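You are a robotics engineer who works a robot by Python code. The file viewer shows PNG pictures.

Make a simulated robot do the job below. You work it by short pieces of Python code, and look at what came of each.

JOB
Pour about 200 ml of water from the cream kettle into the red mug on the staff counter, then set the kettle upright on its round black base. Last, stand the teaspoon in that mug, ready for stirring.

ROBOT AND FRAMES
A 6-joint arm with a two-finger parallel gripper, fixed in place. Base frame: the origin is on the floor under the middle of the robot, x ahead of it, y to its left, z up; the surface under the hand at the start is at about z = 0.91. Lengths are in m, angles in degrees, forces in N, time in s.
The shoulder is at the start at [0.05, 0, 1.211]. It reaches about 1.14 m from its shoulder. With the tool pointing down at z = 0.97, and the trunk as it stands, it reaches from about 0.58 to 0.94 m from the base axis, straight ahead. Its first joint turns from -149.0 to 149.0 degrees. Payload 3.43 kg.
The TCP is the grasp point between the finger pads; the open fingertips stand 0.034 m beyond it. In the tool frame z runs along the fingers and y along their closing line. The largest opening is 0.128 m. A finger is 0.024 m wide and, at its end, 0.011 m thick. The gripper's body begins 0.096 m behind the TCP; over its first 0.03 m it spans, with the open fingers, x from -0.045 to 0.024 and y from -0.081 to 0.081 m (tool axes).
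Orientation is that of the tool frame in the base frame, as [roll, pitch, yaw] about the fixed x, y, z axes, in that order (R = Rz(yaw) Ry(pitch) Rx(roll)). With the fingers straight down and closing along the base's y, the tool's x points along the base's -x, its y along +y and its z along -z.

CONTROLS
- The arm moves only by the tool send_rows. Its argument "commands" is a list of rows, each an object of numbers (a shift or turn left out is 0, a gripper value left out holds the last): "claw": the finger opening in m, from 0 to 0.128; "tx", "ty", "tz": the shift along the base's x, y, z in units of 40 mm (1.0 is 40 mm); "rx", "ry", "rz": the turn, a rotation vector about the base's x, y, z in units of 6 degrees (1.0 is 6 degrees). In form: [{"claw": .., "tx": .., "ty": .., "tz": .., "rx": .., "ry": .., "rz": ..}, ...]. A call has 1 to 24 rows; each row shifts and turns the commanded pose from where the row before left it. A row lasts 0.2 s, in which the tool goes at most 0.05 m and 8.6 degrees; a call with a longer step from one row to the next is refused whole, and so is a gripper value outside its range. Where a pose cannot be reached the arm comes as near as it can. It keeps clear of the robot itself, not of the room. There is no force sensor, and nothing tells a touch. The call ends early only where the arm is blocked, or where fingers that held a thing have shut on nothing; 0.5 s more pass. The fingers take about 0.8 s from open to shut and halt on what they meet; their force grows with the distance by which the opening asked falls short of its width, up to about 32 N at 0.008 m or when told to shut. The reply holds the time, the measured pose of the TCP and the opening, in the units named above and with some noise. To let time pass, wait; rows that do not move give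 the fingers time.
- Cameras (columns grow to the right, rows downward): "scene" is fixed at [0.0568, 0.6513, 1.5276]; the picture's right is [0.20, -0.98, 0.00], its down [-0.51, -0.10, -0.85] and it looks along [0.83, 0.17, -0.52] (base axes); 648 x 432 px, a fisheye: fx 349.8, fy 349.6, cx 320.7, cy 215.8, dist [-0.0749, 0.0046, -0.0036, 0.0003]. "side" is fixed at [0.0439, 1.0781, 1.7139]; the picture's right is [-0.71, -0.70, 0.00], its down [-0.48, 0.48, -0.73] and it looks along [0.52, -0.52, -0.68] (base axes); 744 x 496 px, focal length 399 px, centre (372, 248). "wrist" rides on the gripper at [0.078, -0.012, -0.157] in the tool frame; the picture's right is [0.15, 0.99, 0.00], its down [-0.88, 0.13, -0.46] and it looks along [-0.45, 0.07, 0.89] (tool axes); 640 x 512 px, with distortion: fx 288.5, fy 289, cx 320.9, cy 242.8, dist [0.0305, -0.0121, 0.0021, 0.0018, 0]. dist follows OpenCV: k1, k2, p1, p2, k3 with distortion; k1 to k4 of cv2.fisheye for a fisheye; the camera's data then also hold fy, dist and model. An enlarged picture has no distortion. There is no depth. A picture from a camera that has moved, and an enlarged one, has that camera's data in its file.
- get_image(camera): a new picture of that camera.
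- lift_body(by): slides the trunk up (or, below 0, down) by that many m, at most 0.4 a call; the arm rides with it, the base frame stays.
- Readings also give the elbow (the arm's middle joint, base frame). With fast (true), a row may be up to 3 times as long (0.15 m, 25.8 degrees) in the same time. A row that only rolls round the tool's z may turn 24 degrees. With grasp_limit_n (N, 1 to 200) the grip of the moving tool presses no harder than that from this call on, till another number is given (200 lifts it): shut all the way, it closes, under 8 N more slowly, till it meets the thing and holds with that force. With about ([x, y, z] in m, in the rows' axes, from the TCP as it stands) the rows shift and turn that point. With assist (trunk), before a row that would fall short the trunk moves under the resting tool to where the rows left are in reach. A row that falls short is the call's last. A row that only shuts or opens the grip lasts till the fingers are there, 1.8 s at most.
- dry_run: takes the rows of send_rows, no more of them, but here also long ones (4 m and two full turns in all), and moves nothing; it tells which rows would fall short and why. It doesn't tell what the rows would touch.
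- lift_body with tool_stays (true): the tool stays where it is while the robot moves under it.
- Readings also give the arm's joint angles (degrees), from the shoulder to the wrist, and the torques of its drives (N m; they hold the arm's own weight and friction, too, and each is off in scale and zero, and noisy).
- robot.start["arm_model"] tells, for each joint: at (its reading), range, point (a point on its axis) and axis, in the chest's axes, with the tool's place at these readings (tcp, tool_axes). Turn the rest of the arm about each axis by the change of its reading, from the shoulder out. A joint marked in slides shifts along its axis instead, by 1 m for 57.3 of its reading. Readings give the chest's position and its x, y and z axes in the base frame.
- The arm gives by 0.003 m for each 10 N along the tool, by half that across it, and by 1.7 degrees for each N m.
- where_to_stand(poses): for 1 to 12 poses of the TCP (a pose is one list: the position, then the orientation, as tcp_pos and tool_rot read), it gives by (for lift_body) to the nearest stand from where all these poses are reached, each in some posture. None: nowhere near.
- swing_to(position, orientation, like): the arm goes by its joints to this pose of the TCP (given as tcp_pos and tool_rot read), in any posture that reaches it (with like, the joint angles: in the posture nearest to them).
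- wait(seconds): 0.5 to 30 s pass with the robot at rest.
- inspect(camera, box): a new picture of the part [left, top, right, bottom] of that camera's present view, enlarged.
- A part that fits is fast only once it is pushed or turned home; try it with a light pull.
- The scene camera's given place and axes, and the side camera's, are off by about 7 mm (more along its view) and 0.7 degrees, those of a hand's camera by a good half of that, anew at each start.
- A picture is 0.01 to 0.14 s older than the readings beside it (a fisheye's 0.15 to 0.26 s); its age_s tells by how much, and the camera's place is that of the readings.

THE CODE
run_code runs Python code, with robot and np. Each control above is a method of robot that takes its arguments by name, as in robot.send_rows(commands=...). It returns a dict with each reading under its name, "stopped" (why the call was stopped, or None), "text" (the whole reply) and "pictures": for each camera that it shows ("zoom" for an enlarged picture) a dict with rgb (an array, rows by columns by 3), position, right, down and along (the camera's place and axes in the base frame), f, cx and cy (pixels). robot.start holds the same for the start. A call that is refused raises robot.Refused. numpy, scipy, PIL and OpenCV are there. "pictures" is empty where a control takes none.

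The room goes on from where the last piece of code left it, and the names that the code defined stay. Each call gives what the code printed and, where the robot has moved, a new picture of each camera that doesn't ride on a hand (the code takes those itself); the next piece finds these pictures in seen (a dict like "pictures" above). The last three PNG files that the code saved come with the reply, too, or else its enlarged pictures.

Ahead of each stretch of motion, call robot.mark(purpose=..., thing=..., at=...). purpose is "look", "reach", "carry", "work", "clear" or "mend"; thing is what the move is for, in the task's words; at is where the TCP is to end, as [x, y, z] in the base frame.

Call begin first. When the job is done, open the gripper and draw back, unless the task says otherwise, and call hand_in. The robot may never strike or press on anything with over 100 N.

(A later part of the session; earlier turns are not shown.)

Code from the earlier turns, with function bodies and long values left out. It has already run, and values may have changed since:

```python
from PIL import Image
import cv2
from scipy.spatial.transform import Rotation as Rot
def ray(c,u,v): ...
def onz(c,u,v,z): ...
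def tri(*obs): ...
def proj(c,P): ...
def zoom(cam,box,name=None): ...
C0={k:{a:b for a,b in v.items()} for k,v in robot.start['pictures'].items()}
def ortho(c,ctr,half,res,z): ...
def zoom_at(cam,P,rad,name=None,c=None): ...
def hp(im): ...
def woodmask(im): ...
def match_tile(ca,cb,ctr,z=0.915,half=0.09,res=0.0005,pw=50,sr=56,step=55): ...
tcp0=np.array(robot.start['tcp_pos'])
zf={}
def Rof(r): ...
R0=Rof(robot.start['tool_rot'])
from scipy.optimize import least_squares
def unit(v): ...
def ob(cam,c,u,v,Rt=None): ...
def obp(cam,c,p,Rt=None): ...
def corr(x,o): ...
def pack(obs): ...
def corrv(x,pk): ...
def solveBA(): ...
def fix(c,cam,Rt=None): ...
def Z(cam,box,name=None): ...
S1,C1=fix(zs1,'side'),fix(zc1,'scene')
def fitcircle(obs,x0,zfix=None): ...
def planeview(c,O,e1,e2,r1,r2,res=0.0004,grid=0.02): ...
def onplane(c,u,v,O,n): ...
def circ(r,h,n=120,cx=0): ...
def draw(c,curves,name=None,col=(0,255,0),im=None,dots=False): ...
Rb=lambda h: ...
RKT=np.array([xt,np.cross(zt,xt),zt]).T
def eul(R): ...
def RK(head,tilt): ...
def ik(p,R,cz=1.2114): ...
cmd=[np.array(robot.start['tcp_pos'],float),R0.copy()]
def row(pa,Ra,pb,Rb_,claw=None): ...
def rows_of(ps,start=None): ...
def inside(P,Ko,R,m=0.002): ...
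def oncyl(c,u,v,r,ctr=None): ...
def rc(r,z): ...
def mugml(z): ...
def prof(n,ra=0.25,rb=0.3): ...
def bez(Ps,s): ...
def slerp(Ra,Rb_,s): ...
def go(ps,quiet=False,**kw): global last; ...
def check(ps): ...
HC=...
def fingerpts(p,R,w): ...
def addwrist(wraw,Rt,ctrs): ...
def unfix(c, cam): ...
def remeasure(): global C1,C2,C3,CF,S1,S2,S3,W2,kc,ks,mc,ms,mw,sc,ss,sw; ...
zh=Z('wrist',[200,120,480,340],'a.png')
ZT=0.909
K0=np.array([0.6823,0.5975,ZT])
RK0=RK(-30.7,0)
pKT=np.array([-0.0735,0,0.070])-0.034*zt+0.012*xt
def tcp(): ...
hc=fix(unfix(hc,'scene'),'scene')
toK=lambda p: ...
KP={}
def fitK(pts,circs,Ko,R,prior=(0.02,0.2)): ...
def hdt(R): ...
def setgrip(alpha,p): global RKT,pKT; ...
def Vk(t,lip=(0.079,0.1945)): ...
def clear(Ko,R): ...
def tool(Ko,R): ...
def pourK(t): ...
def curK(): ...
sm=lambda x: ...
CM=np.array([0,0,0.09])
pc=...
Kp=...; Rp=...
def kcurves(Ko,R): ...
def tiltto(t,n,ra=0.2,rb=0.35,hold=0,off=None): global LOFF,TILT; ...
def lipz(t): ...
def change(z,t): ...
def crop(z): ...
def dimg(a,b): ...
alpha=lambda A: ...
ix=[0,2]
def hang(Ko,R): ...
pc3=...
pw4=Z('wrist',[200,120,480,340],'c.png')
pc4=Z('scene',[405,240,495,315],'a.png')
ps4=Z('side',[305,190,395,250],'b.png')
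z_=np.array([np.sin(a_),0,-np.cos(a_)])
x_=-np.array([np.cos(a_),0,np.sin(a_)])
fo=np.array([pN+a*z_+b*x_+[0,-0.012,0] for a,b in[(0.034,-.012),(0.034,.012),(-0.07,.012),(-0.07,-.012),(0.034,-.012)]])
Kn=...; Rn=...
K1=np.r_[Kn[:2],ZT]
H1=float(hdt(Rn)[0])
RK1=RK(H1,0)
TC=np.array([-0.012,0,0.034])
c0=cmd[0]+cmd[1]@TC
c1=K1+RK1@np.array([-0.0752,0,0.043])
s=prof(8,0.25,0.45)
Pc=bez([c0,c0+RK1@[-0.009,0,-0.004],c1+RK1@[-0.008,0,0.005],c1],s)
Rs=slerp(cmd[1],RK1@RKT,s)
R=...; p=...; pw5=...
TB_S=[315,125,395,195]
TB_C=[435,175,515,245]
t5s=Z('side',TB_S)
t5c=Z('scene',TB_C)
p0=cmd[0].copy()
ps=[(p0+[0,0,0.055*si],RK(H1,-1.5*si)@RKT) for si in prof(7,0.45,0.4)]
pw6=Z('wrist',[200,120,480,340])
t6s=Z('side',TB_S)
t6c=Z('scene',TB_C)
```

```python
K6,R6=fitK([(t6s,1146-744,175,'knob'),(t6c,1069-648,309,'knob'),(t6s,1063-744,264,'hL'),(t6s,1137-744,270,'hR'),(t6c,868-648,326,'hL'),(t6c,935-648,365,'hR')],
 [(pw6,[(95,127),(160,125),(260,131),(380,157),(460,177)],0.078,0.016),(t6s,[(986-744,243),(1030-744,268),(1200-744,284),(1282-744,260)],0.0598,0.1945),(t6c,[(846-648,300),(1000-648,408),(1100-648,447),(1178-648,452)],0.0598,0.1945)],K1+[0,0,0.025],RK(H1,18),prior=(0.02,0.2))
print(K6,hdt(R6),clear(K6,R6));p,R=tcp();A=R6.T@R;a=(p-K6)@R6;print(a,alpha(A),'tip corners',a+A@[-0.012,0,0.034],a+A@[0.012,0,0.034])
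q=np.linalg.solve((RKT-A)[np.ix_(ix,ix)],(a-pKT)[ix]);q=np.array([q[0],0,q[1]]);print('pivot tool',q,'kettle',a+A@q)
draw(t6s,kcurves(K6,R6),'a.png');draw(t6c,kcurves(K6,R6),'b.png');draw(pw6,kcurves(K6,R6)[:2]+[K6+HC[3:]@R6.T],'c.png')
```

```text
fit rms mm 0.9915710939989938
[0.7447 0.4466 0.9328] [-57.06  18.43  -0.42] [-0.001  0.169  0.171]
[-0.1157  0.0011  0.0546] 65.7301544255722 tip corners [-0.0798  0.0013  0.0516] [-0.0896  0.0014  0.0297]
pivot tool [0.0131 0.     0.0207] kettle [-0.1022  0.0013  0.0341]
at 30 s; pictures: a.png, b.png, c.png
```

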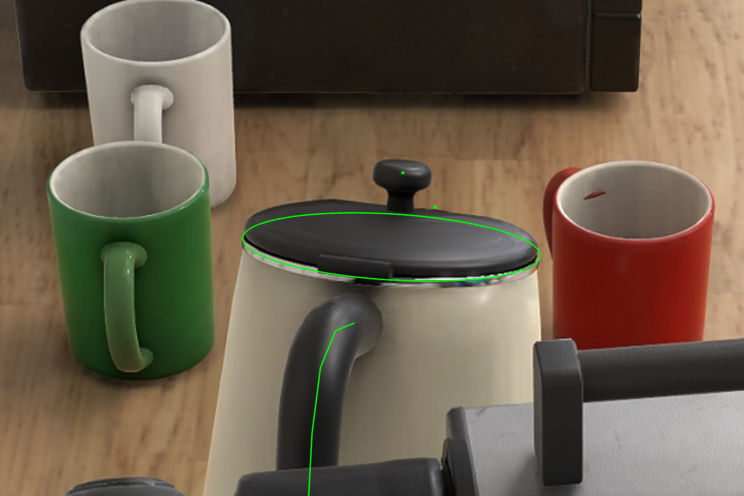

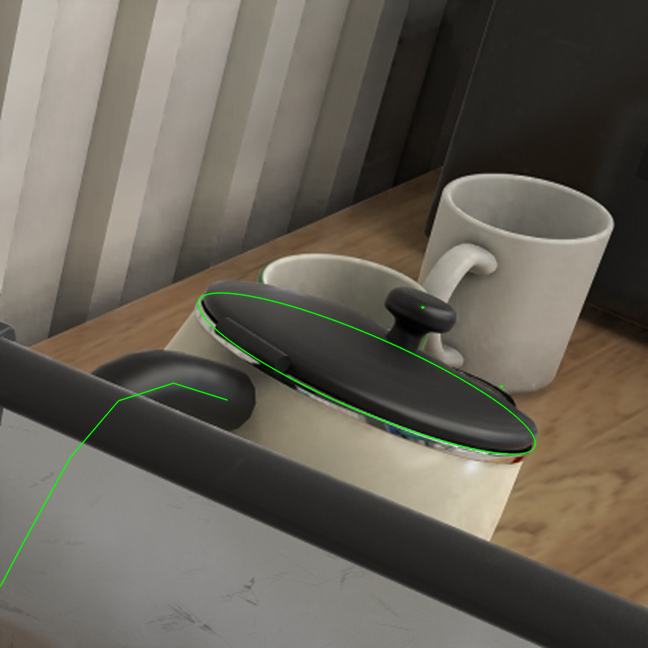

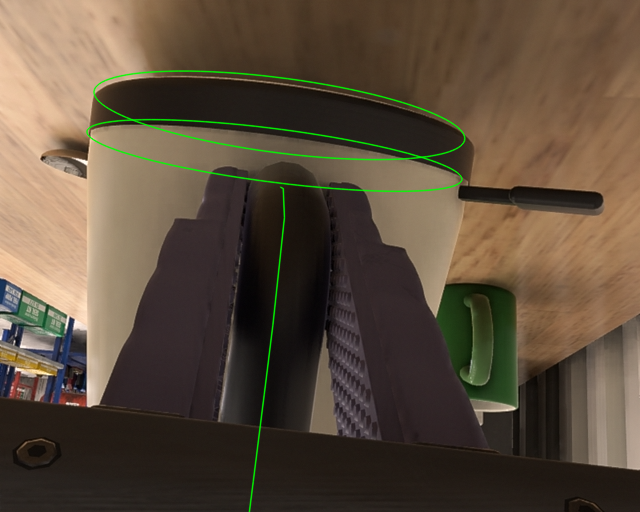

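```python
def bandedges(c,xs,y0,y1):
    g=cv2.GaussianBlur(cv2.cvtColor(c['rgb'],cv2.COLOR_RGB2GRAY).astype(np.float32),(0,0),0.8);top=[];bot=[]
    for x in xs:
        d=np.gradient(g[y0:y1,x]);i=d.argmax()
        w=np.clip(d[max(i-2,0):i+3],0,None);top.append((x,y0+(w*np.arange(max(i-2,0),max(i-2,0)+len(w))).sum()/w.sum()))
    return top
def silh(c,ys,x0,x1):
    g=cv2.GaussianBlur(c['rgb'].astype(np.float32),(0,0),0.8);out=[]
    for y in ys:
        d=np.linalg.norm(np.gradient(g[y,x0:x1],axis=0),axis=1);out.append((x0+int(d.argmax()),y))
    return out
b5=bandedges(pw5,range(95,200,10),150,210)+bandedges(pw5,range(380,445,10),175,240)
b6=bandedges(pw6,range(98,340,20),105,158)+bandedges(pw6,range(380,468,12),140,184)
s5=silh(pw5,[255,262],70,85)+silh(pw5,[380,390],60,78)+silh(pw5,[232,238],445,462)+silh(pw5,[300,320],440,460)
s6=silh(pw6,[115,120,160,165],80,100)+silh(pw6,[330,350,380],78,100)+silh(pw6,[165,175],462,480)+silh(pw6,[295,305],430,455)
print(s5,s6)
def fit2(pts,circs,sils,Ko,R,prior=(0.02,0.2)):
    hs_=np.linspace(0,0.1945,60)
    def res(x):
        Rr=R@Rot.from_rotvec(x[3:]).as_matrix();o_=Ko+x[:3];out=[]
        for c,u,v,q in pts:
            o,d=ray(c,u,v);out+=list(np.cross(o_+Rr@(KP[q] if isinstance(q,str) else q)-o,d))
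        for c,uvs,r,h in circs:
            Cc=o_+circ(r,h,1500)@Rr.T;dist=np.linalg.norm(Cc-c['position'],axis=1);far=dist>np.percentile(dist,56)
            for u,v in uvs:
                o,d=ray(c,u,v);D=np.linalg.norm(np.cross(Cc-o,d),axis=1)+far;i=D.argmin();t=Cc[(i+1)%1499]-Cc[i-1]
                out.append((Cc[i]-o)@unit(np.cross(d,t)))
        for c,uvs in sils:
            for u,v in uvs:
                o,d=ray(c,u,v);ok=(o-o_)@Rr;dk=d@Rr;t0=-(ok[:2]@dk[:2])/(dk[:2]@dk[:2]);Q=ok+(t0+np.linspace(-.03,.03,121))[:,None]*dk
                out.append((np.hypot(Q[:,0],Q[:,1])-np.minimum(Rb(Q[:,2]),0.078)).min())
        return np.r_[np.array(out)/0.0007,x[:3]/prior[0],x[3:]/prior[1]]
    s=least_squares(res,np.zeros(6),x_scale=[.01]*3+[.1]*3,loss='soft_l1');print('rms mm',np.std(s.fun[:-6])*0.7)
    return Ko+s.x[:3],R@Rot.from_rotvec(s.x[3:]).as_matrix()
K5,R5=fit2([(t5s,371,257,'knob'),(t5c,302,356,'knob'),(t5s,290,408,'hL'),(t5s,364,414,'hR'),(t5c,89,433,'hL'),(t5c,152,478,'hR')],[(pw5,b5,0.078,0.016)],[(pw5,s5)],K1,RK1)
K6,R6=fit2([(t6s,402,175,'knob'),(t6c,421,309,'knob'),(t6s,319,264,'hL'),(t6s,393,270,'hR'),(t6c,220,326,'hL'),(t6c,287,365,'hR')],[(pw6,b6,0.078,0.016)],[(pw6,s6)],K6,R6)
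def toolfromcam(c):
    c0=fix(C0['wrist'],'wrist');ax=lambda c:np.array([c[k] for k in('right','down','along')]).T
    Rt=Rot.from_matrix(ax(c)@np.linalg.inv(ax(c0))@R0).as_matrix();return c['position']-Rt@(R0.T@(c0['position']-tcp0)),Rt
res_=[]
for c,K,R in((pw5,K5,R5),(pw6,K6,R6)):
    p,Rt=toolfromcam(c);A=R.T@Rt;a=(p-K)@R;res_.append((a,A));print(K,hdt(R),clear(K,R),a,alpha(A),'tip corners',a+A@[-0.012,0,0.034],a+A@[0.012,0,0.034])
(a1,A1),(a2,A2)=res_;q=np.linalg.solve((A1-A2)[np.ix_(ix,ix)],(a2-a1)[ix]);q=np.array([q[0],0,q[1]]);print('pivot tool',q,'kettle',a1+A1@q)
Image.fromarray(np.hstack([draw(c,kcurves(K,R)[:2]+[K+HC[3:]@R.T]+[(K+R@KP[k])[None] for k in('sw_of','sw_on','sw_in','sw_if')]) for c,K,R in((pw5,K5,R5),(pw6,K6,R6))])).save('a.png')
# finger seen from the side, in tool coordinates
im1=planeview(fix(zf['side'],'side'),tcp0+R0@[0,-0.064,0],R0[:,0],-R0[:,2],(-0.06,0.06),(-0.04,0.12),res=0.00025)
im2=planeview(fix(zf['scene'],'scene'),tcp0+R0@[0,-0.064,0],R0[:,0],-R0[:,2],(-0.06,0.06),(-0.04,0.12),res=0.00025)
im3=planeview(fix(zf['scene'],'scene'),tcp0+R0@[0.012,0,0],-R0[:,1],-R0[:,2],(-0.11,-0.03),(-0.04,0.12),res=0.00025)
Image.fromarray(np.clip(np.hstack([im1,im2,im3])*1.5,0,255).astype(np.uint8)).save('b.png')
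z=Z('wrist',[270,180,380,320]);Image.fromarray((255*(z['rgb']/255)**0.5).astype(np.uint8)).save('c.png')
```

```text
[(76, 255), (76, 262), (67, 380), (66, 390), (446, 232), (455, 238), (451, 300), (448, 320)] [(91, 115), (90, 120), (85, 160), (85, 165), (86, 330), (86, 350), (86, 380), (472, 165), (470, 175), (442, 295), (439, 305)]
rms mm 0.7067702945861624
rms mm 0.7490958041251413
[0.7554 0.4333 0.9111] [-56.3   -0.59   0.18] [0.001 0.184 0.171] [-0.1072  0.001   0.0566] 45.416294364401466 tip corners [-0.0746  0.0008  0.0413] [-0.0914  0.0009  0.0242]
[0.7436 0.4517 0.9359] [-56.57  19.52   0.3 ] [0.    0.172 0.173] [-0.1099  0.0011  0.0523] 66.73845131928242 tip corners [-0.0739  0.001   0.0499] [-0.0834  0.001   0.0279]
pivot tool [-0.0005  0.      0.0137] kettle [-0.0971  0.0009  0.0473]
at 30 s; pictures: a.png, b.png, c.png
```

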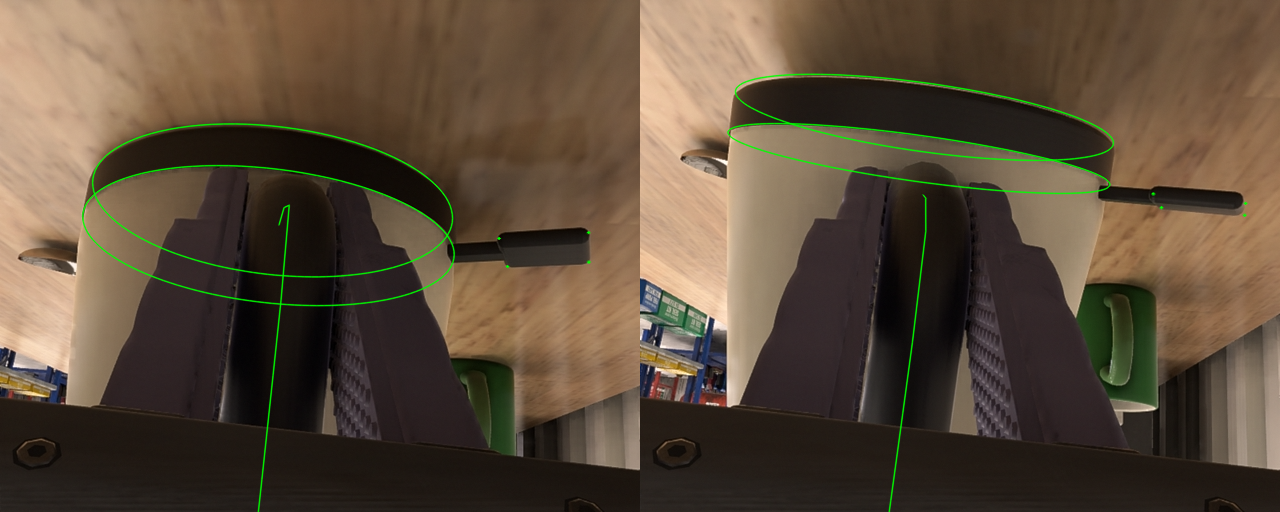

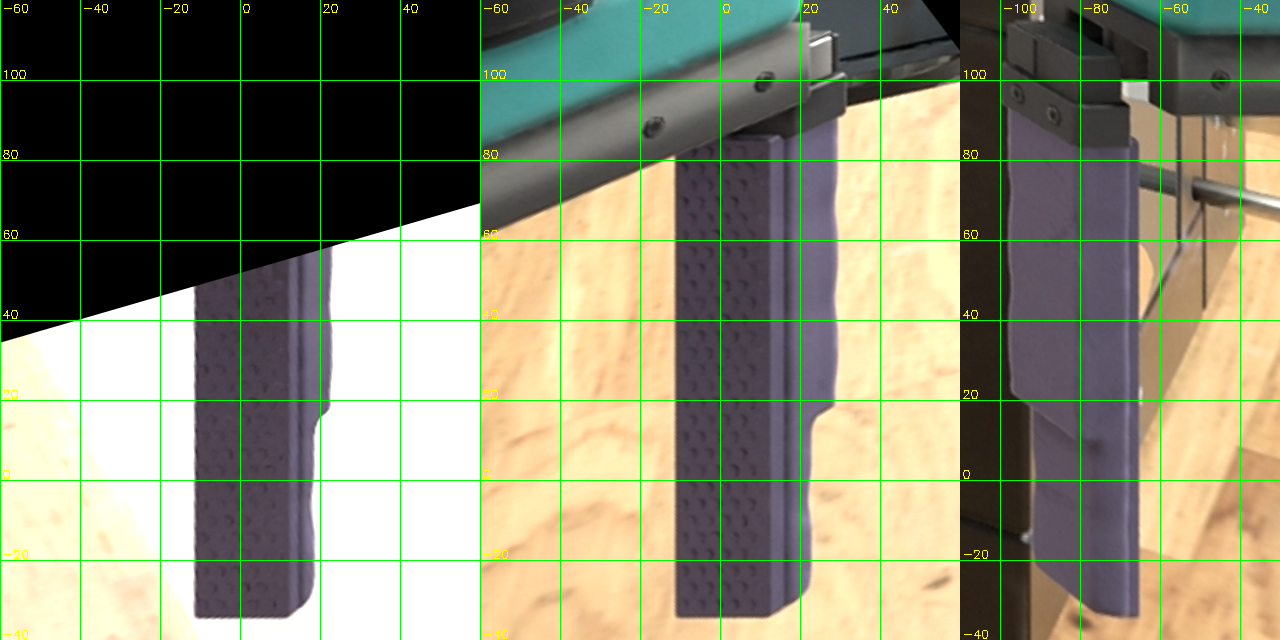

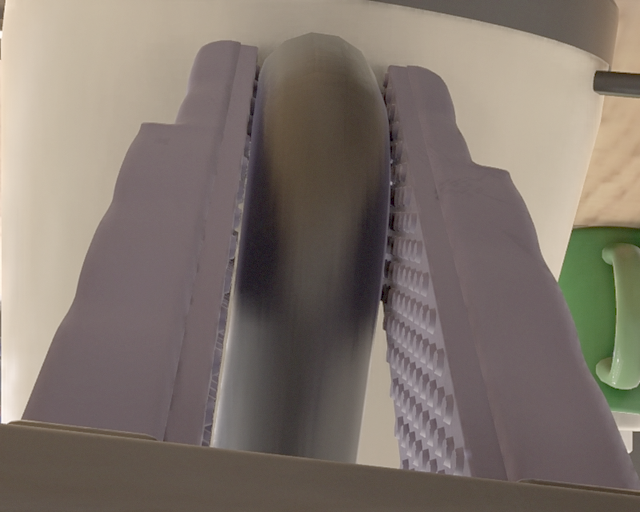

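```python
s=prof(8,0.3,0.5);pa=cmd[0].copy();Rs=slerp(cmd[1],RK(H1,-2.5)@RKT,s)
pb=p0+[0,0,-0.001]
ps=[(pa+(pb-pa)*si,R) for si,R in zip(s,Rs)]
robot.mark(purpose='mend',thing='cream kettle, stood upright again',at=pb.tolist())
go(ps)
pw7=Z('wrist',[200,120,480,340]);Image.fromarray(np.hstack([pw5['rgb'],pw7['rgb']])).save('c.png')
t7s=Z('side',TB_S);t7c=Z('scene',TB_C)
draw(t7s,kcurves(K1,RK1),'a.png');draw(t7c,kcurves(K1,RK1),'b.png');
```

```text
clock: 32.4
tcp_pos: [0.6953, 0.5255, 0.9681]
tool_rot: [179.9, 49.6, 123.1]
grip_width: 0.0233
joint angles: [-51.5, 84.5, 0.0, 20.3, -47.3, -100.0, 106.2]
joint torques: [1.76, 27.04, -0.51, -3.1, -1.52, -0.54, 0.13]
elbow: [0.5302, 0.605, 1.1398]
joints allow a turn about the tool's z of: [60.0, -80.0]
trunk travel left (down, up): [-0.686, 0.024]
chest position: [-0.0001, 0.0007, 1.2114]
chest axes: [[1.0, 0.0, 0.0001], [0.0, 1.0, -0.0003], [-0.0001, 0.0003, 1.0]]
err [-0.0009  0.0018  0.0021] [-0.88 -0.66 -0.05] stopped None
at 32 s; pictures: scene, side, c.png, a.png, b.png
```

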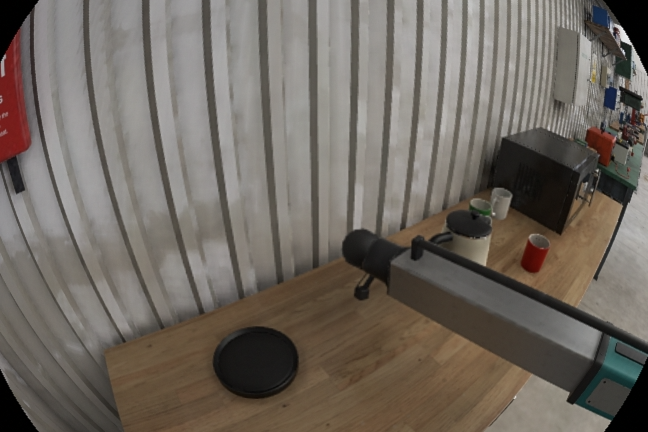

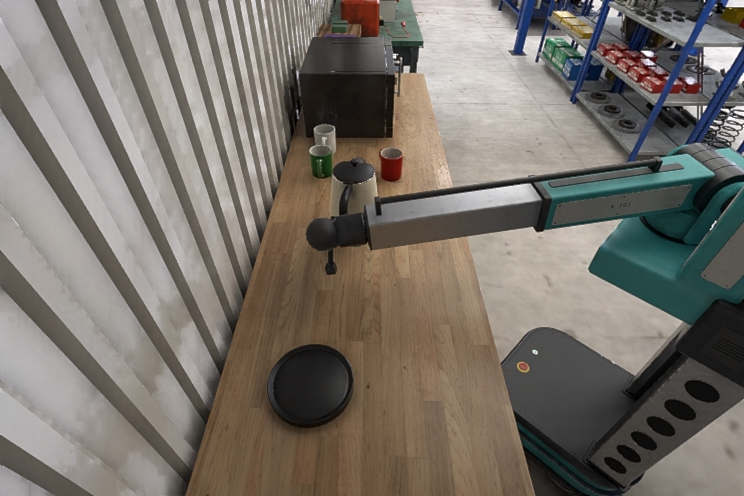

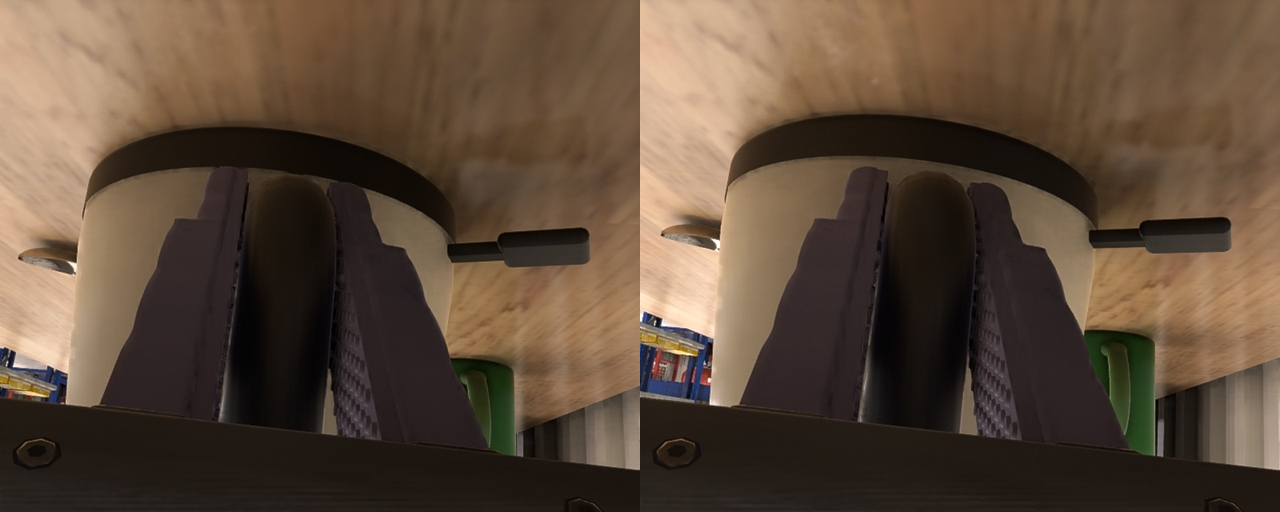

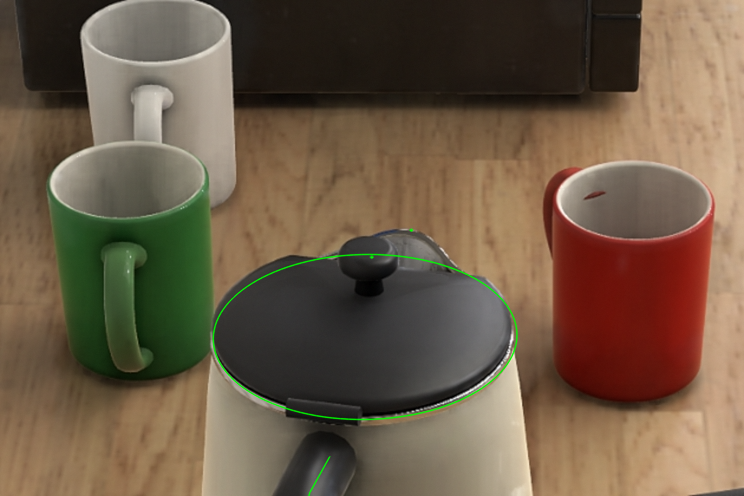

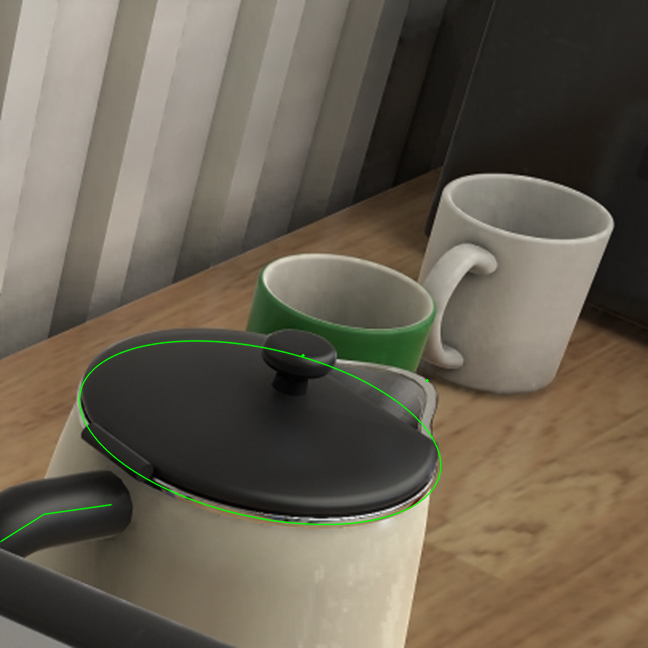

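```python
K1=K1+(tri((t7s,368,257),(t7c,299,353))[0]-tri((t5s,371,257),(t5c,302,356))[0])*[1,1,0];print(K1)
ims=[planeview(c,K,R[:,0],R[:,2],(-0.16,-0.04),(0.0,0.22),res=0.00033) for c,K,R in((pc,Kp,Rp),(pc3,Kn+[0,0,0.012],RK1),(pc4,Kn,RK1),(C1,K0,RK0))]
Image.fromarray((255*(np.hstack(ims)/255)**0.6).astype(np.uint8)).save('a.png')
# cross-section: silhouette widths from several directions
def width_at(c,K,R,ua,ub,v):
    out=[]
    for u in(ua,ub):
        o,d=ray(c,u,v);o=(o-K)@R;d=d@R;n=unit(np.cross(d,[0,0,1]));out.append((n[:2],o@n))
    return out
obsw=width_at(zh,K0,RK0,241,309,320)+width_at(hc,K0,RK0,183,263,380)+width_at(pc4,Kn,RK1,82,140,260)
def rw(x):return [abs(n@x[:2]-b)-np.hypot(n[0]*x[2],n[1]*x[3]) for n,b in obsw]
sol=least_squares(rw,[-0.123,0,0.011,0.012]);print(sol.x,sol.fun,[n for n,b in obsw])
```

```text
[0.7558 0.4345 0.909 ]
[-0.1261 -0.0008  0.0099  0.0116] [-0.0004  0.0003 -0.0009  0.001   0.0006 -0.0007] [array([ 0.0183, -0.9998]), array([ 0.1418, -0.9899]), array([ 0.5434, -0.8395]), array([ 0.5063, -0.8624]), array([ 0.7381, -0.6746]), array([ 0.715 , -0.6991])]
at 32 s; pictures: a.png
```

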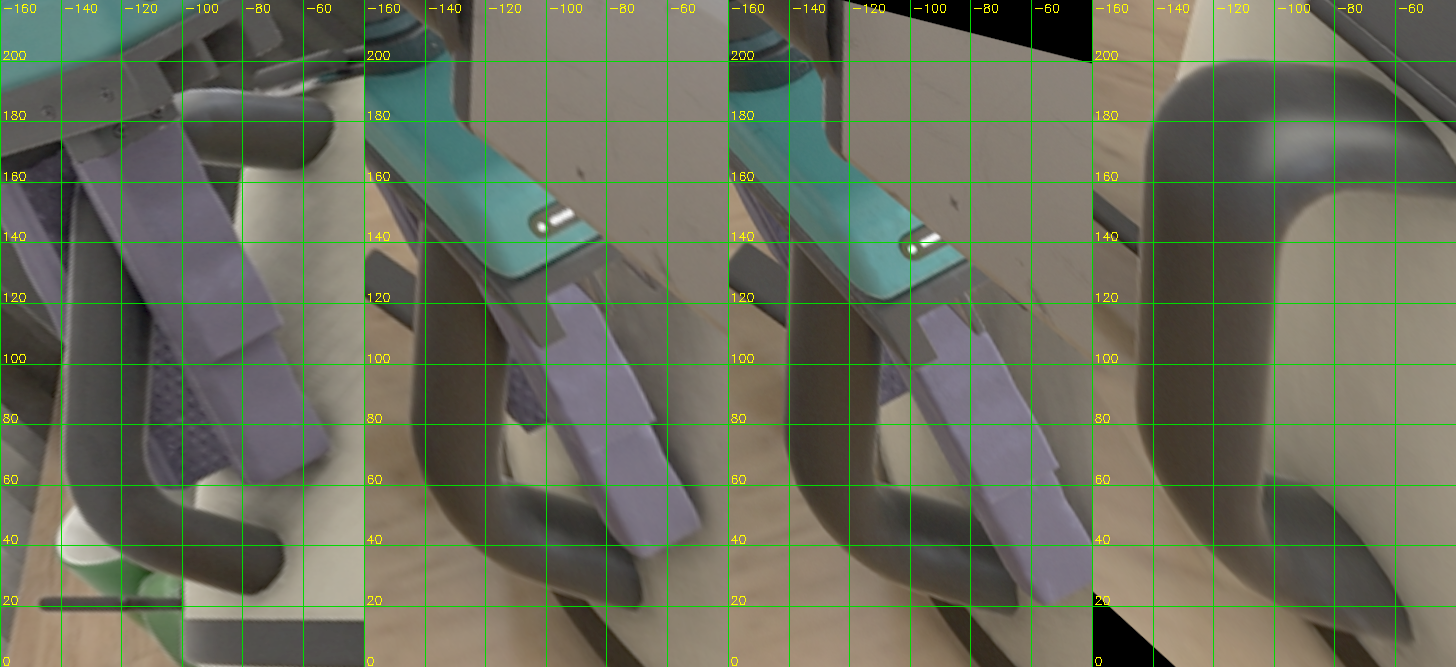

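```python
HC=np.array([[-0.0597,0,0.177],[-0.09,0,0.180],[-0.11,0,0.177],[-0.1195,0,0.168],[-0.1228,0,0.15],[-0.1243,0,0.123],[-0.1255,0,0.10],[-0.1265,0,0.075],[-0.124,0,0.058],[-0.114,0,0.046],[-0.0924,0,0.038],[-0.0739,0,0.0334]])
HD=np.concatenate([np.linspace(HC[i],HC[i+1],12) for i in range(len(HC)-1)])
def boxpts(xr,yr,zr,st=0.005):
    g=[np.linspace(a,b,max(2,int(abs(b-a)/st)+1)) for a,b in(xr,yr,zr)];I=np.stack(np.meshgrid(*[np.arange(len(v)) for v in g],indexing='ij'),-1).reshape(-1,3)
    m=np.any((I==0)|(I==np.array([len(v)-1 for v in g])),axis=1);I=I[m];return np.c_[g[0][I[:,0]],g[1][I[:,1]],g[2][I[:,2]]]
def handpts(w):
    f=[boxpts((-.012,.012),(sy*w/2,sy*(w/2+t)),zr,0.004) for sy in(1,-1) for t,zr in((0.011,(-0.01,0.034)),(0.018,(-0.096,-0.01)))]
    return np.concatenate(f),np.r_[boxpts((-0.045,0.024),(-0.081,0.081),(-0.135,-0.096)),boxpts((0.06,0.11),(-0.035,0.012),(-0.19,-0.14),0.01)]
from scipy.spatial import cKDTree
HT=cKDTree(HD)
def kdist(Q):
    dr=np.hypot(Q[:,0],Q[:,1])-Rb(np.clip(Q[:,2],0.016,0.194));dz=Q[:,2]-0.206
    body=np.where((dr>0)&(dz>0),np.hypot(dr,dz),np.maximum(dr,dz))
    return HT.query(Q)[0].min()-0.0118,body.min()
def handclear(p,R,w):
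    f,b=handpts(w);return np.round(np.r_[kdist(p+f@R.T),kdist(p+b@R.T)],4)
def Rtool(alpha_deg,az,lean=0):
    a=np.radians(alpha_deg);z=np.array([np.sin(a),0,-np.cos(a)]);x=-np.array([np.cos(a),0,np.sin(a)])
    return Rot.from_euler('zy',[az,lean],degrees=True).as_matrix()@np.array([x,np.cross(z,x),z]).T
RS=Rtool(34,90,3);PINCH=np.array([-0.1243,0,0.121]);pS=PINCH-0.005*RS[:,2]
print(handclear(pS,RS,0.046),handclear(pS,RS,0.019))
pc_=(cmd[0]-K1)@RK1;Rc_=RK1.T@cmd[1]
s=prof(17,0.15,0.3);W=0.05
Pk=bez([pc_,pc_+[-0.022,0,0.02],pS+[-0.008,-0.008,-0.012],pS],s**0.8)
ps=[]
for p,si in zip(Pk,s):
    u=np.clip((si-0.06)/0.94,0,1);R=Rtool(48.5+(34-48.5)*u,90*u,3*u);ps.append((K1+RK1@p,RK1@R,W));print(round(90*u),p,handclear(p,R,W),ik(*ps[-1][:2]))
check(ps)
```

```text
[0.0091 0.0169 0.0389 0.0017] [-0.0024  0.0305  0.0389  0.0017]
0 [-0.1086 -0.001   0.0582] [0.0122 0.0039 0.0166 0.0872] [ 51.269  -5.328   0.874 -46.268  99.753]
0 [-0.1126 -0.0012  0.0626] [0.012  0.0081 0.0214 0.0917] [ 51.525  -5.038   0.875 -46.251 100.137]
7 [-0.1169 -0.0017  0.0684] [0.0103 0.01   0.0248 0.0937] [ 51.939  -4.484   0.852 -46.143  95.422]
14 [-0.1201 -0.0024  0.074 ] [0.0094 0.0108 0.0271 0.0927] [ 52.101  -3.927   0.829 -45.569  90.511]
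21 [-0.1226 -0.0031  0.0794] [0.009  0.01   0.0289 0.0892] [ 52.016  -3.358   0.806 -44.486  85.592]
29 [-0.1245 -0.0038  0.0847] [0.0091 0.0091 0.0309 0.0834] [ 51.684  -2.776   0.784 -42.841  80.737]
36 [-0.126  -0.0044  0.0899] [0.0096 0.0087 0.0331 0.0754] [ 51.107  -2.181   0.764 -40.573  76.03 ]
43 [-0.1271 -0.005   0.095 ] [0.0103 0.0088 0.0354 0.0651] [ 50.292  -1.575   0.745 -37.614  71.573]
50 [-0.1278 -0.0055  0.1   ] [0.0112 0.0096 0.0371 0.0533] [ 49.252  -0.961   0.729 -33.904  67.495]
57 [-0.1281 -0.0058  0.1049] [0.0123 0.011  0.0378 0.0409] [ 48.008  -0.344   0.715 -29.41   63.941]
65 [-0.1281 -0.0059  0.1098] [0.0128 0.013  0.0387 0.0284] [ 46.587   0.267   0.705 -24.159  61.068]
72 [-0.1276 -0.0058  0.1145] [0.0122 0.0157 0.0399 0.0175] [ 45.026   0.862   0.697 -18.263  59.023]
79 [-0.1268 -0.0052  0.1189] [0.0119 0.0178 0.0403 0.0119] [ 43.418   1.409   0.693 -12.145  57.937]
84 [-0.1256 -0.0042  0.1222] [0.0123 0.0162 0.0398 0.0071] [42.069  1.818  0.693 -7.068 57.73 ]
88 [-0.1247 -0.0034  0.1241] [0.0112 0.0154 0.0393 0.0039] [41.192  2.054  0.694 -3.831 57.908]
90 [-0.1242 -0.0029  0.1249] [0.0097 0.015  0.039  0.0019] [40.792  2.153  0.694 -2.378 58.065]
90 [-0.1241 -0.0028  0.1251] [0.0093 0.0149 0.0389 0.0017] [40.686  2.179  0.695 -1.994 58.115]
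max step 0.007258189236748486 7.319685616257196 every row is in reach
at 32 s; pictures: scene, side
```

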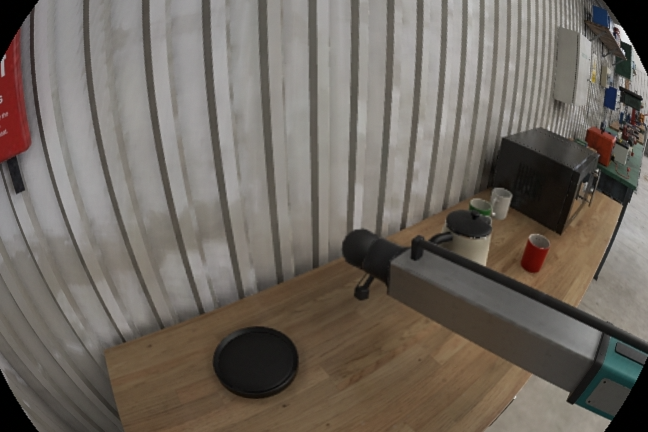

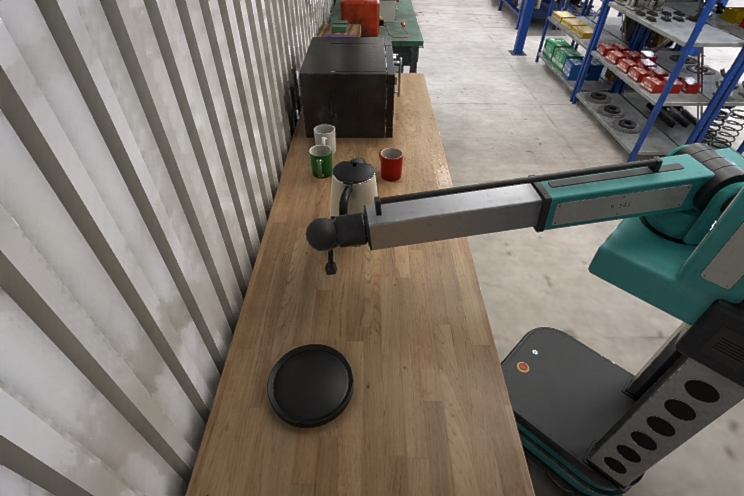

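```python
RS=Rtool(36,90,3);PINCH=np.array([-0.1243,0,0.124]);pS=PINCH-0.010*RS[:,2]
Pk=bez([pc_,pc_+[-0.022,0,0.02],pS+[-0.008,-0.005,-0.012],pS],s**0.8)
ps=[(cmd[0].copy(),cmd[1].copy(),W)];cl=[]
for p,si in zip(Pk,s):
    u=np.clip((si-0.06)/0.94,0,1);R=Rtool(48.5+(36-48.5)*u,90*u,3*u);ps.append((K1+RK1@p,RK1@R,W));cl.append(handclear(p,R,W))
cl=np.array(cl);print(cl.T)
if check(ps) and cl[1:].min()>0.007:
    robot.mark(purpose='mend',thing='cream kettle, handle clamped front-to-back',at=ps[-1][0].tolist())
    go(ps)
    pw8=Z('wrist',[150,60,490,330]);pc8=Z('scene',[390,180,530,310]);ps8=Z('side',[280,135,415,250])
    draw(pc8,kcurves(K1,RK1),'a.png');draw(ps8,kcurves(K1,RK1),'b.png');draw(pw8,kcurves(K1,RK1)[:2]+[K1+HC[3:]@RK1.T],'c.png')
```

```text
[[0.0122 0.0119 0.0103 0.0093 0.0089 0.0089 0.0093 0.01   0.0109 0.0119
  0.0129 0.0125 0.0121 0.0122 0.011  0.0096 0.0092]
 [0.004  0.0085 0.0106 0.0113 0.0105 0.0095 0.009  0.009  0.0098 0.0112
  0.0132 0.0159 0.0188 0.0171 0.0161 0.0157 0.0156]
 [0.0168 0.0218 0.0257 0.0283 0.0307 0.0333 0.0361 0.0391 0.0413 0.0427
  0.0445 0.0465 0.0477 0.0478 0.0477 0.0476 0.0475]
 [0.0873 0.0921 0.0945 0.0938 0.0906 0.0851 0.0774 0.0671 0.0556 0.0438
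  0.0325 0.0233 0.0183 0.0139 0.0108 0.0091 0.0087]]
max step 0.007866259252421064 7.291005917085791 every row is in reach
clock: 36.7
tcp_pos: [0.6819, 0.5349, 1.0409]
tool_rot: [176.3, 36.1, -149.2]
grip_width: 0.0503
joint angles: [-40.9, 92.4, 0.0, 9.4, -2.6, -56.2, 9.5]
joint torques: [0.44, 21.34, -0.35, 1.19, 0.03, 0.79, 0.07]
elbow: [0.4898, 0.3842, 1.2342]
joints allow a turn about the tool's z of: [160.0, -180.0]
trunk travel left (down, up): [-0.686, 0.024]
chest position: [0.0, 0.0004, 1.2114]
chest axes: [[1.0, 0.0, 0.0], [0.0, 1.0, 0.0], [0.0, 0.0, 1.0]]
err [-0.0011 -0.     -0.0002] [ 0.08 -0.14 -0.26] stopped None
at 37 s; pictures: scene, side, a.png, b.png, c.png
```

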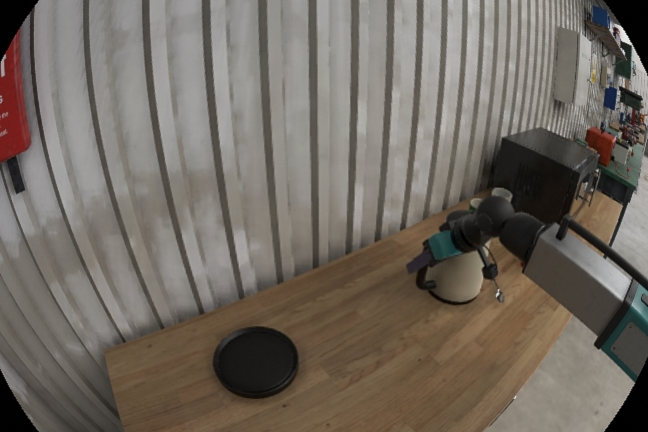

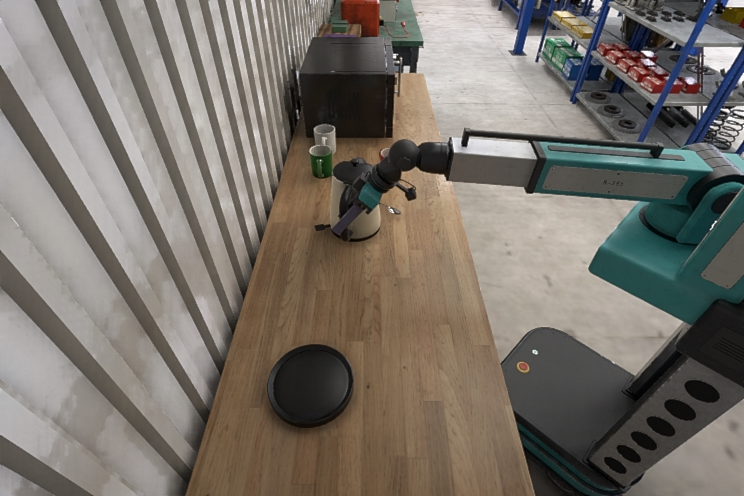

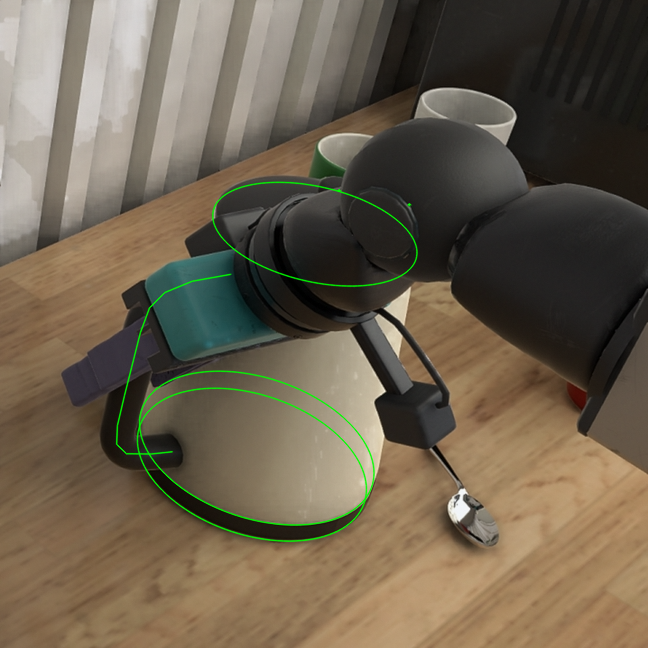

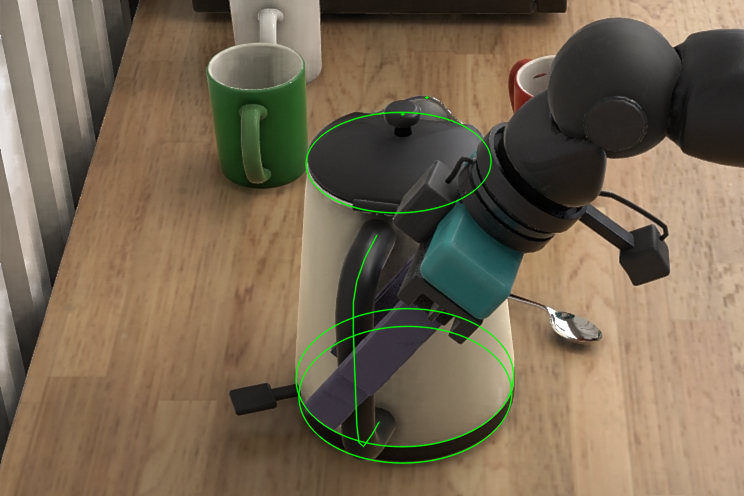

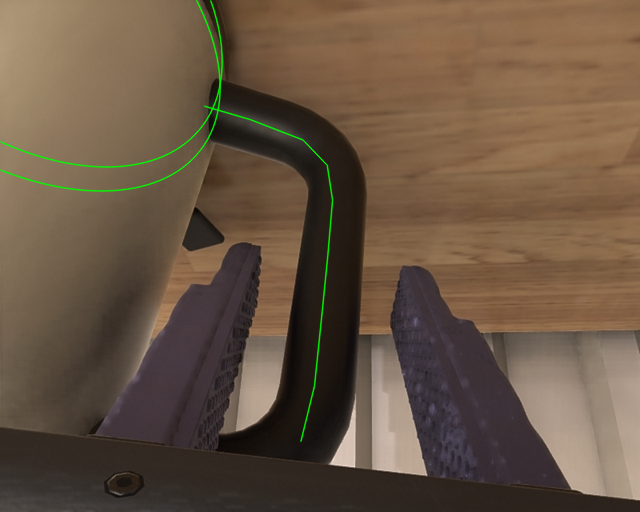

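```python
RKT=RS.copy();pKT=pS.copy();WB=[150,60,490,330]
go([(cmd[0].copy(),cmd[1].copy(),0.0)])
pw9=Z('wrist',WB);ps9=Z('side',[280,120,430,250]);G9=tcp()
robot.mark(purpose='carry',thing='cream kettle',at=tool(*pourK(50))[0].tolist())
p0=cmd[0].copy()
go([(p0+[0,0,0.05*si],RK(H1,-1.0*si)@RKT) for si in prof(7,0.45,0.4)])
pw10=Z('wrist',WB);Image.fromarray(np.hstack([pw9['rgb'],pw10['rgb']])).save('c.png')
pc10=Z('scene',[390,170,530,310]);ps10=Z('side',[280,120,430,250])
draw(pc10,kcurves(*curK()),'a.png');draw(ps10,kcurves(*curK()),'b.png');
```

```text
clock: 37.8
tcp_pos: [0.6819, 0.5347, 1.0407]
tool_rot: [175.7, 36.1, -149.4]
grip_width: 0.0229
joint angles: [-40.8, 92.3, 0.0, 9.4, -2.2, -56.1, 9.5]
joint torques: [-0.61, 21.55, -0.17, 1.61, 0.05, 0.67, -0.04]
elbow: [0.494, 0.383, 1.2332]
joints allow a turn about the tool's z of: [160.0, -180.0]
trunk travel left (down, up): [-0.686, 0.024]
chest position: [0.0001, 0.0004, 1.2114]
chest axes: [[1.0, 0.0, 0.0], [0.0, 1.0, 0.0], [0.0, 0.0, 1.0]]
err [-0.0011 -0.0002 -0.0004] [ 0.49  0.11 -0.1 ] stopped None
clock: 40.6
tcp_pos: [0.6829, 0.535, 1.0908]
tool_rot: [177.3, 35.9, -148.3]
grip_width: 0.0231
joint angles: [-41.1, 96.7, 0.0, 9.6, -3.2, -60.8, 9.2]
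joint torques: [0.0, 31.34, -0.3, 4.86, -1.31, 2.21, -0.59]
elbow: [0.4898, 0.383, 1.2805]
joints allow a turn about the tool's z of: [160.0, -180.0]
trunk travel left (down, up): [-0.686, 0.024]
chest position: [0.0011, 0.0007, 1.2106]
chest axes: [[1.0, 0.0, -0.0007], [0.0, 1.0, -0.0005], [0.0007, 0.0005, 1.0]]
err [-0.0001  0.0001 -0.0003] [0.12 0.16 0.06] stopped None
at 41 s; pictures: scene, side, c.png, a.png, b.png
```

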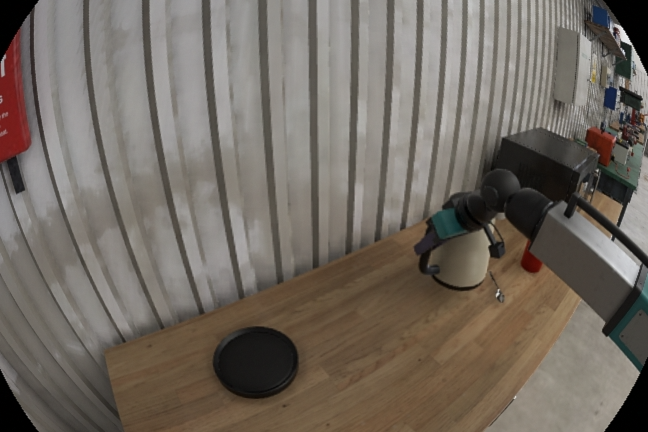

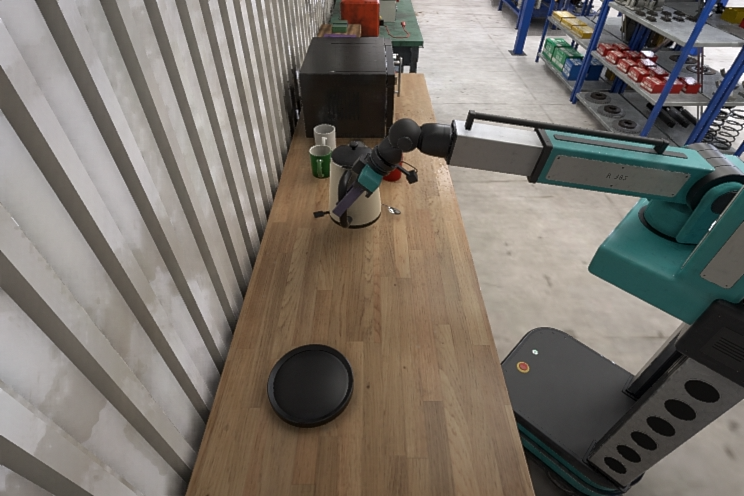

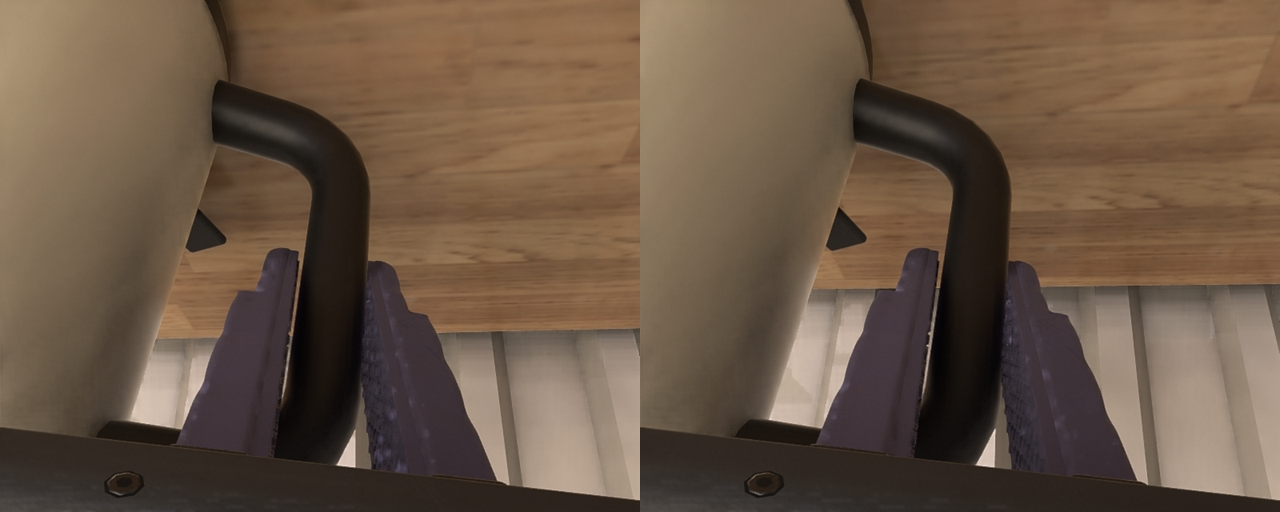

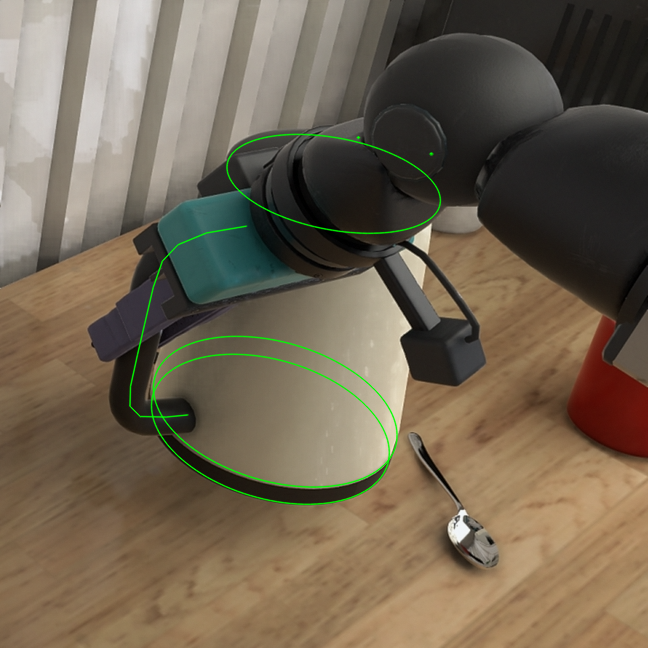

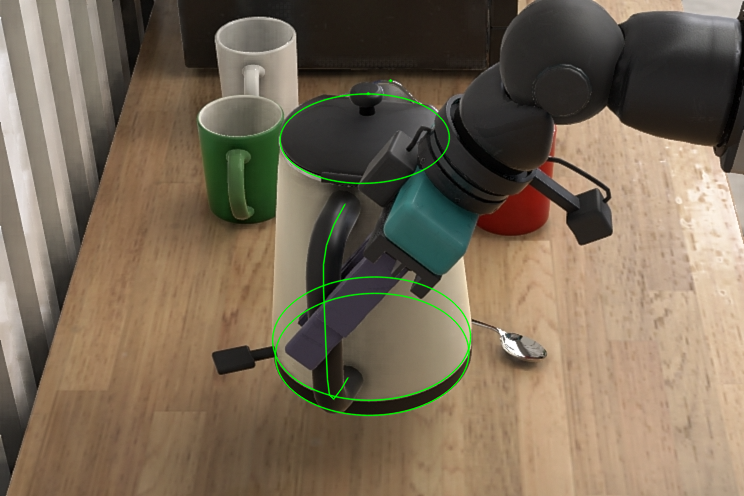

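```python
HEAD=-90;hd=RK(HEAD,0)[:,0];LOFF=np.zeros(3)
def lipz(t): return np.interp(t,[35,45,50,55,60,65,70,80,90],[1.098,1.076,1.064,1.051,1.039,1.031,1.028,1.026,1.025])
for t in range(50,96,10):print(t,clear(*pourK(t)),ik(*tool(*pourK(t))))
Ks,Rs_=curK();h0,t0,_=hdt(Rs_)
Ke,Re=pourK(55);s=prof(19,0.22,0.3)
a=Ks+Rs_@CM;b=Ke+Re@CM
P=bez([a,a+[0.025,-0.04,0.01],b-0.06*hd+[-0.015,0,0.015],b],s)
ps=[];cl=[]
for p,si in zip(P,s):
    R=RK(h0+(HEAD-h0)*np.sin(si*np.pi/2),t0+(55-t0)*si**1.3);Ko=p-R@CM;ps.append(tool(Ko,R));cl.append(clear(Ko,R))
cl=np.array(cl);print(cl.T)
if check(ps) and cl.min()>0.028:
    robot.mark(purpose='carry',thing='cream kettle',at=ps[-1][0].tolist())
    go(ps);TILT=55.
    pc=Z('scene',[440,170,580,300]);pss=Z('side',[315,100,450,215]);pw=Z('wrist',WB)
    Image.fromarray(np.hstack([pw10['rgb'],pw['rgb']])).save('c.png')
    draw(pc,kcurves(*curK()),'a.png');draw(pss,kcurves(*curK()),'b.png')
```

```text
50 [0.031 0.04  0.043] [15.697  7.339  0.698 38.72  47.747]
60 [0.034 0.025 0.045] [12.349  5.371  0.686 53.129 46.309]
70 [0.054 0.02  0.05 ] [ 8.967  3.895  0.677 67.136 46.882]
80 [0.085 0.022 0.062] [ 5.68   2.545  0.671 80.198 48.75 ]
90 [0.116 0.021 0.078] [ 2.617  0.692  0.667 92.554 51.352]
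[[0.051 0.052 0.054 0.053 0.051 0.049 0.047 0.044 0.042 0.04  0.038 0.036
  0.035 0.033 0.033 0.032 0.032 0.032 0.032]
 [0.182 0.179 0.173 0.167 0.16  0.152 0.144 0.135 0.127 0.117 0.106 0.093
  0.079 0.065 0.052 0.042 0.036 0.034 0.033]
 [0.168 0.166 0.16  0.153 0.145 0.136 0.127 0.116 0.106 0.096 0.086 0.076
  0.067 0.058 0.052 0.047 0.045 0.044 0.044]]
max step 0.021826459802766447 4.898647209789393 every row is in reach
clock: 45.6
tcp_pos: [0.8611, 0.3358, 1.1831]
tool_rot: [117.0, 18.1, 148.3]
grip_width: 0.023
joint angles: [-14.1, 96.6, 0.0, 9.8, 45.4, -47.0, 18.3]
joint torques: [0.9, 32.83, -0.39, 5.14, 1.83, 2.18, -0.02]
elbow: [0.6167, 0.143, 1.2793]
joints allow a turn about the tool's z of: [150.0, -190.0]
trunk travel left (down, up): [-0.686, 0.024]
chest position: [0.0013, 0.0005, 1.2106]
chest axes: [[1.0, 0.0, -0.0009], [0.0, 1.0, -0.0004], [0.0009, 0.0004, 1.0]]
err [-0.0002  0.0004  0.0001] [-0.12  0.13 -0.12] stopped None
at 46 s; pictures: scene, side, c.png, a.png, b.png
```

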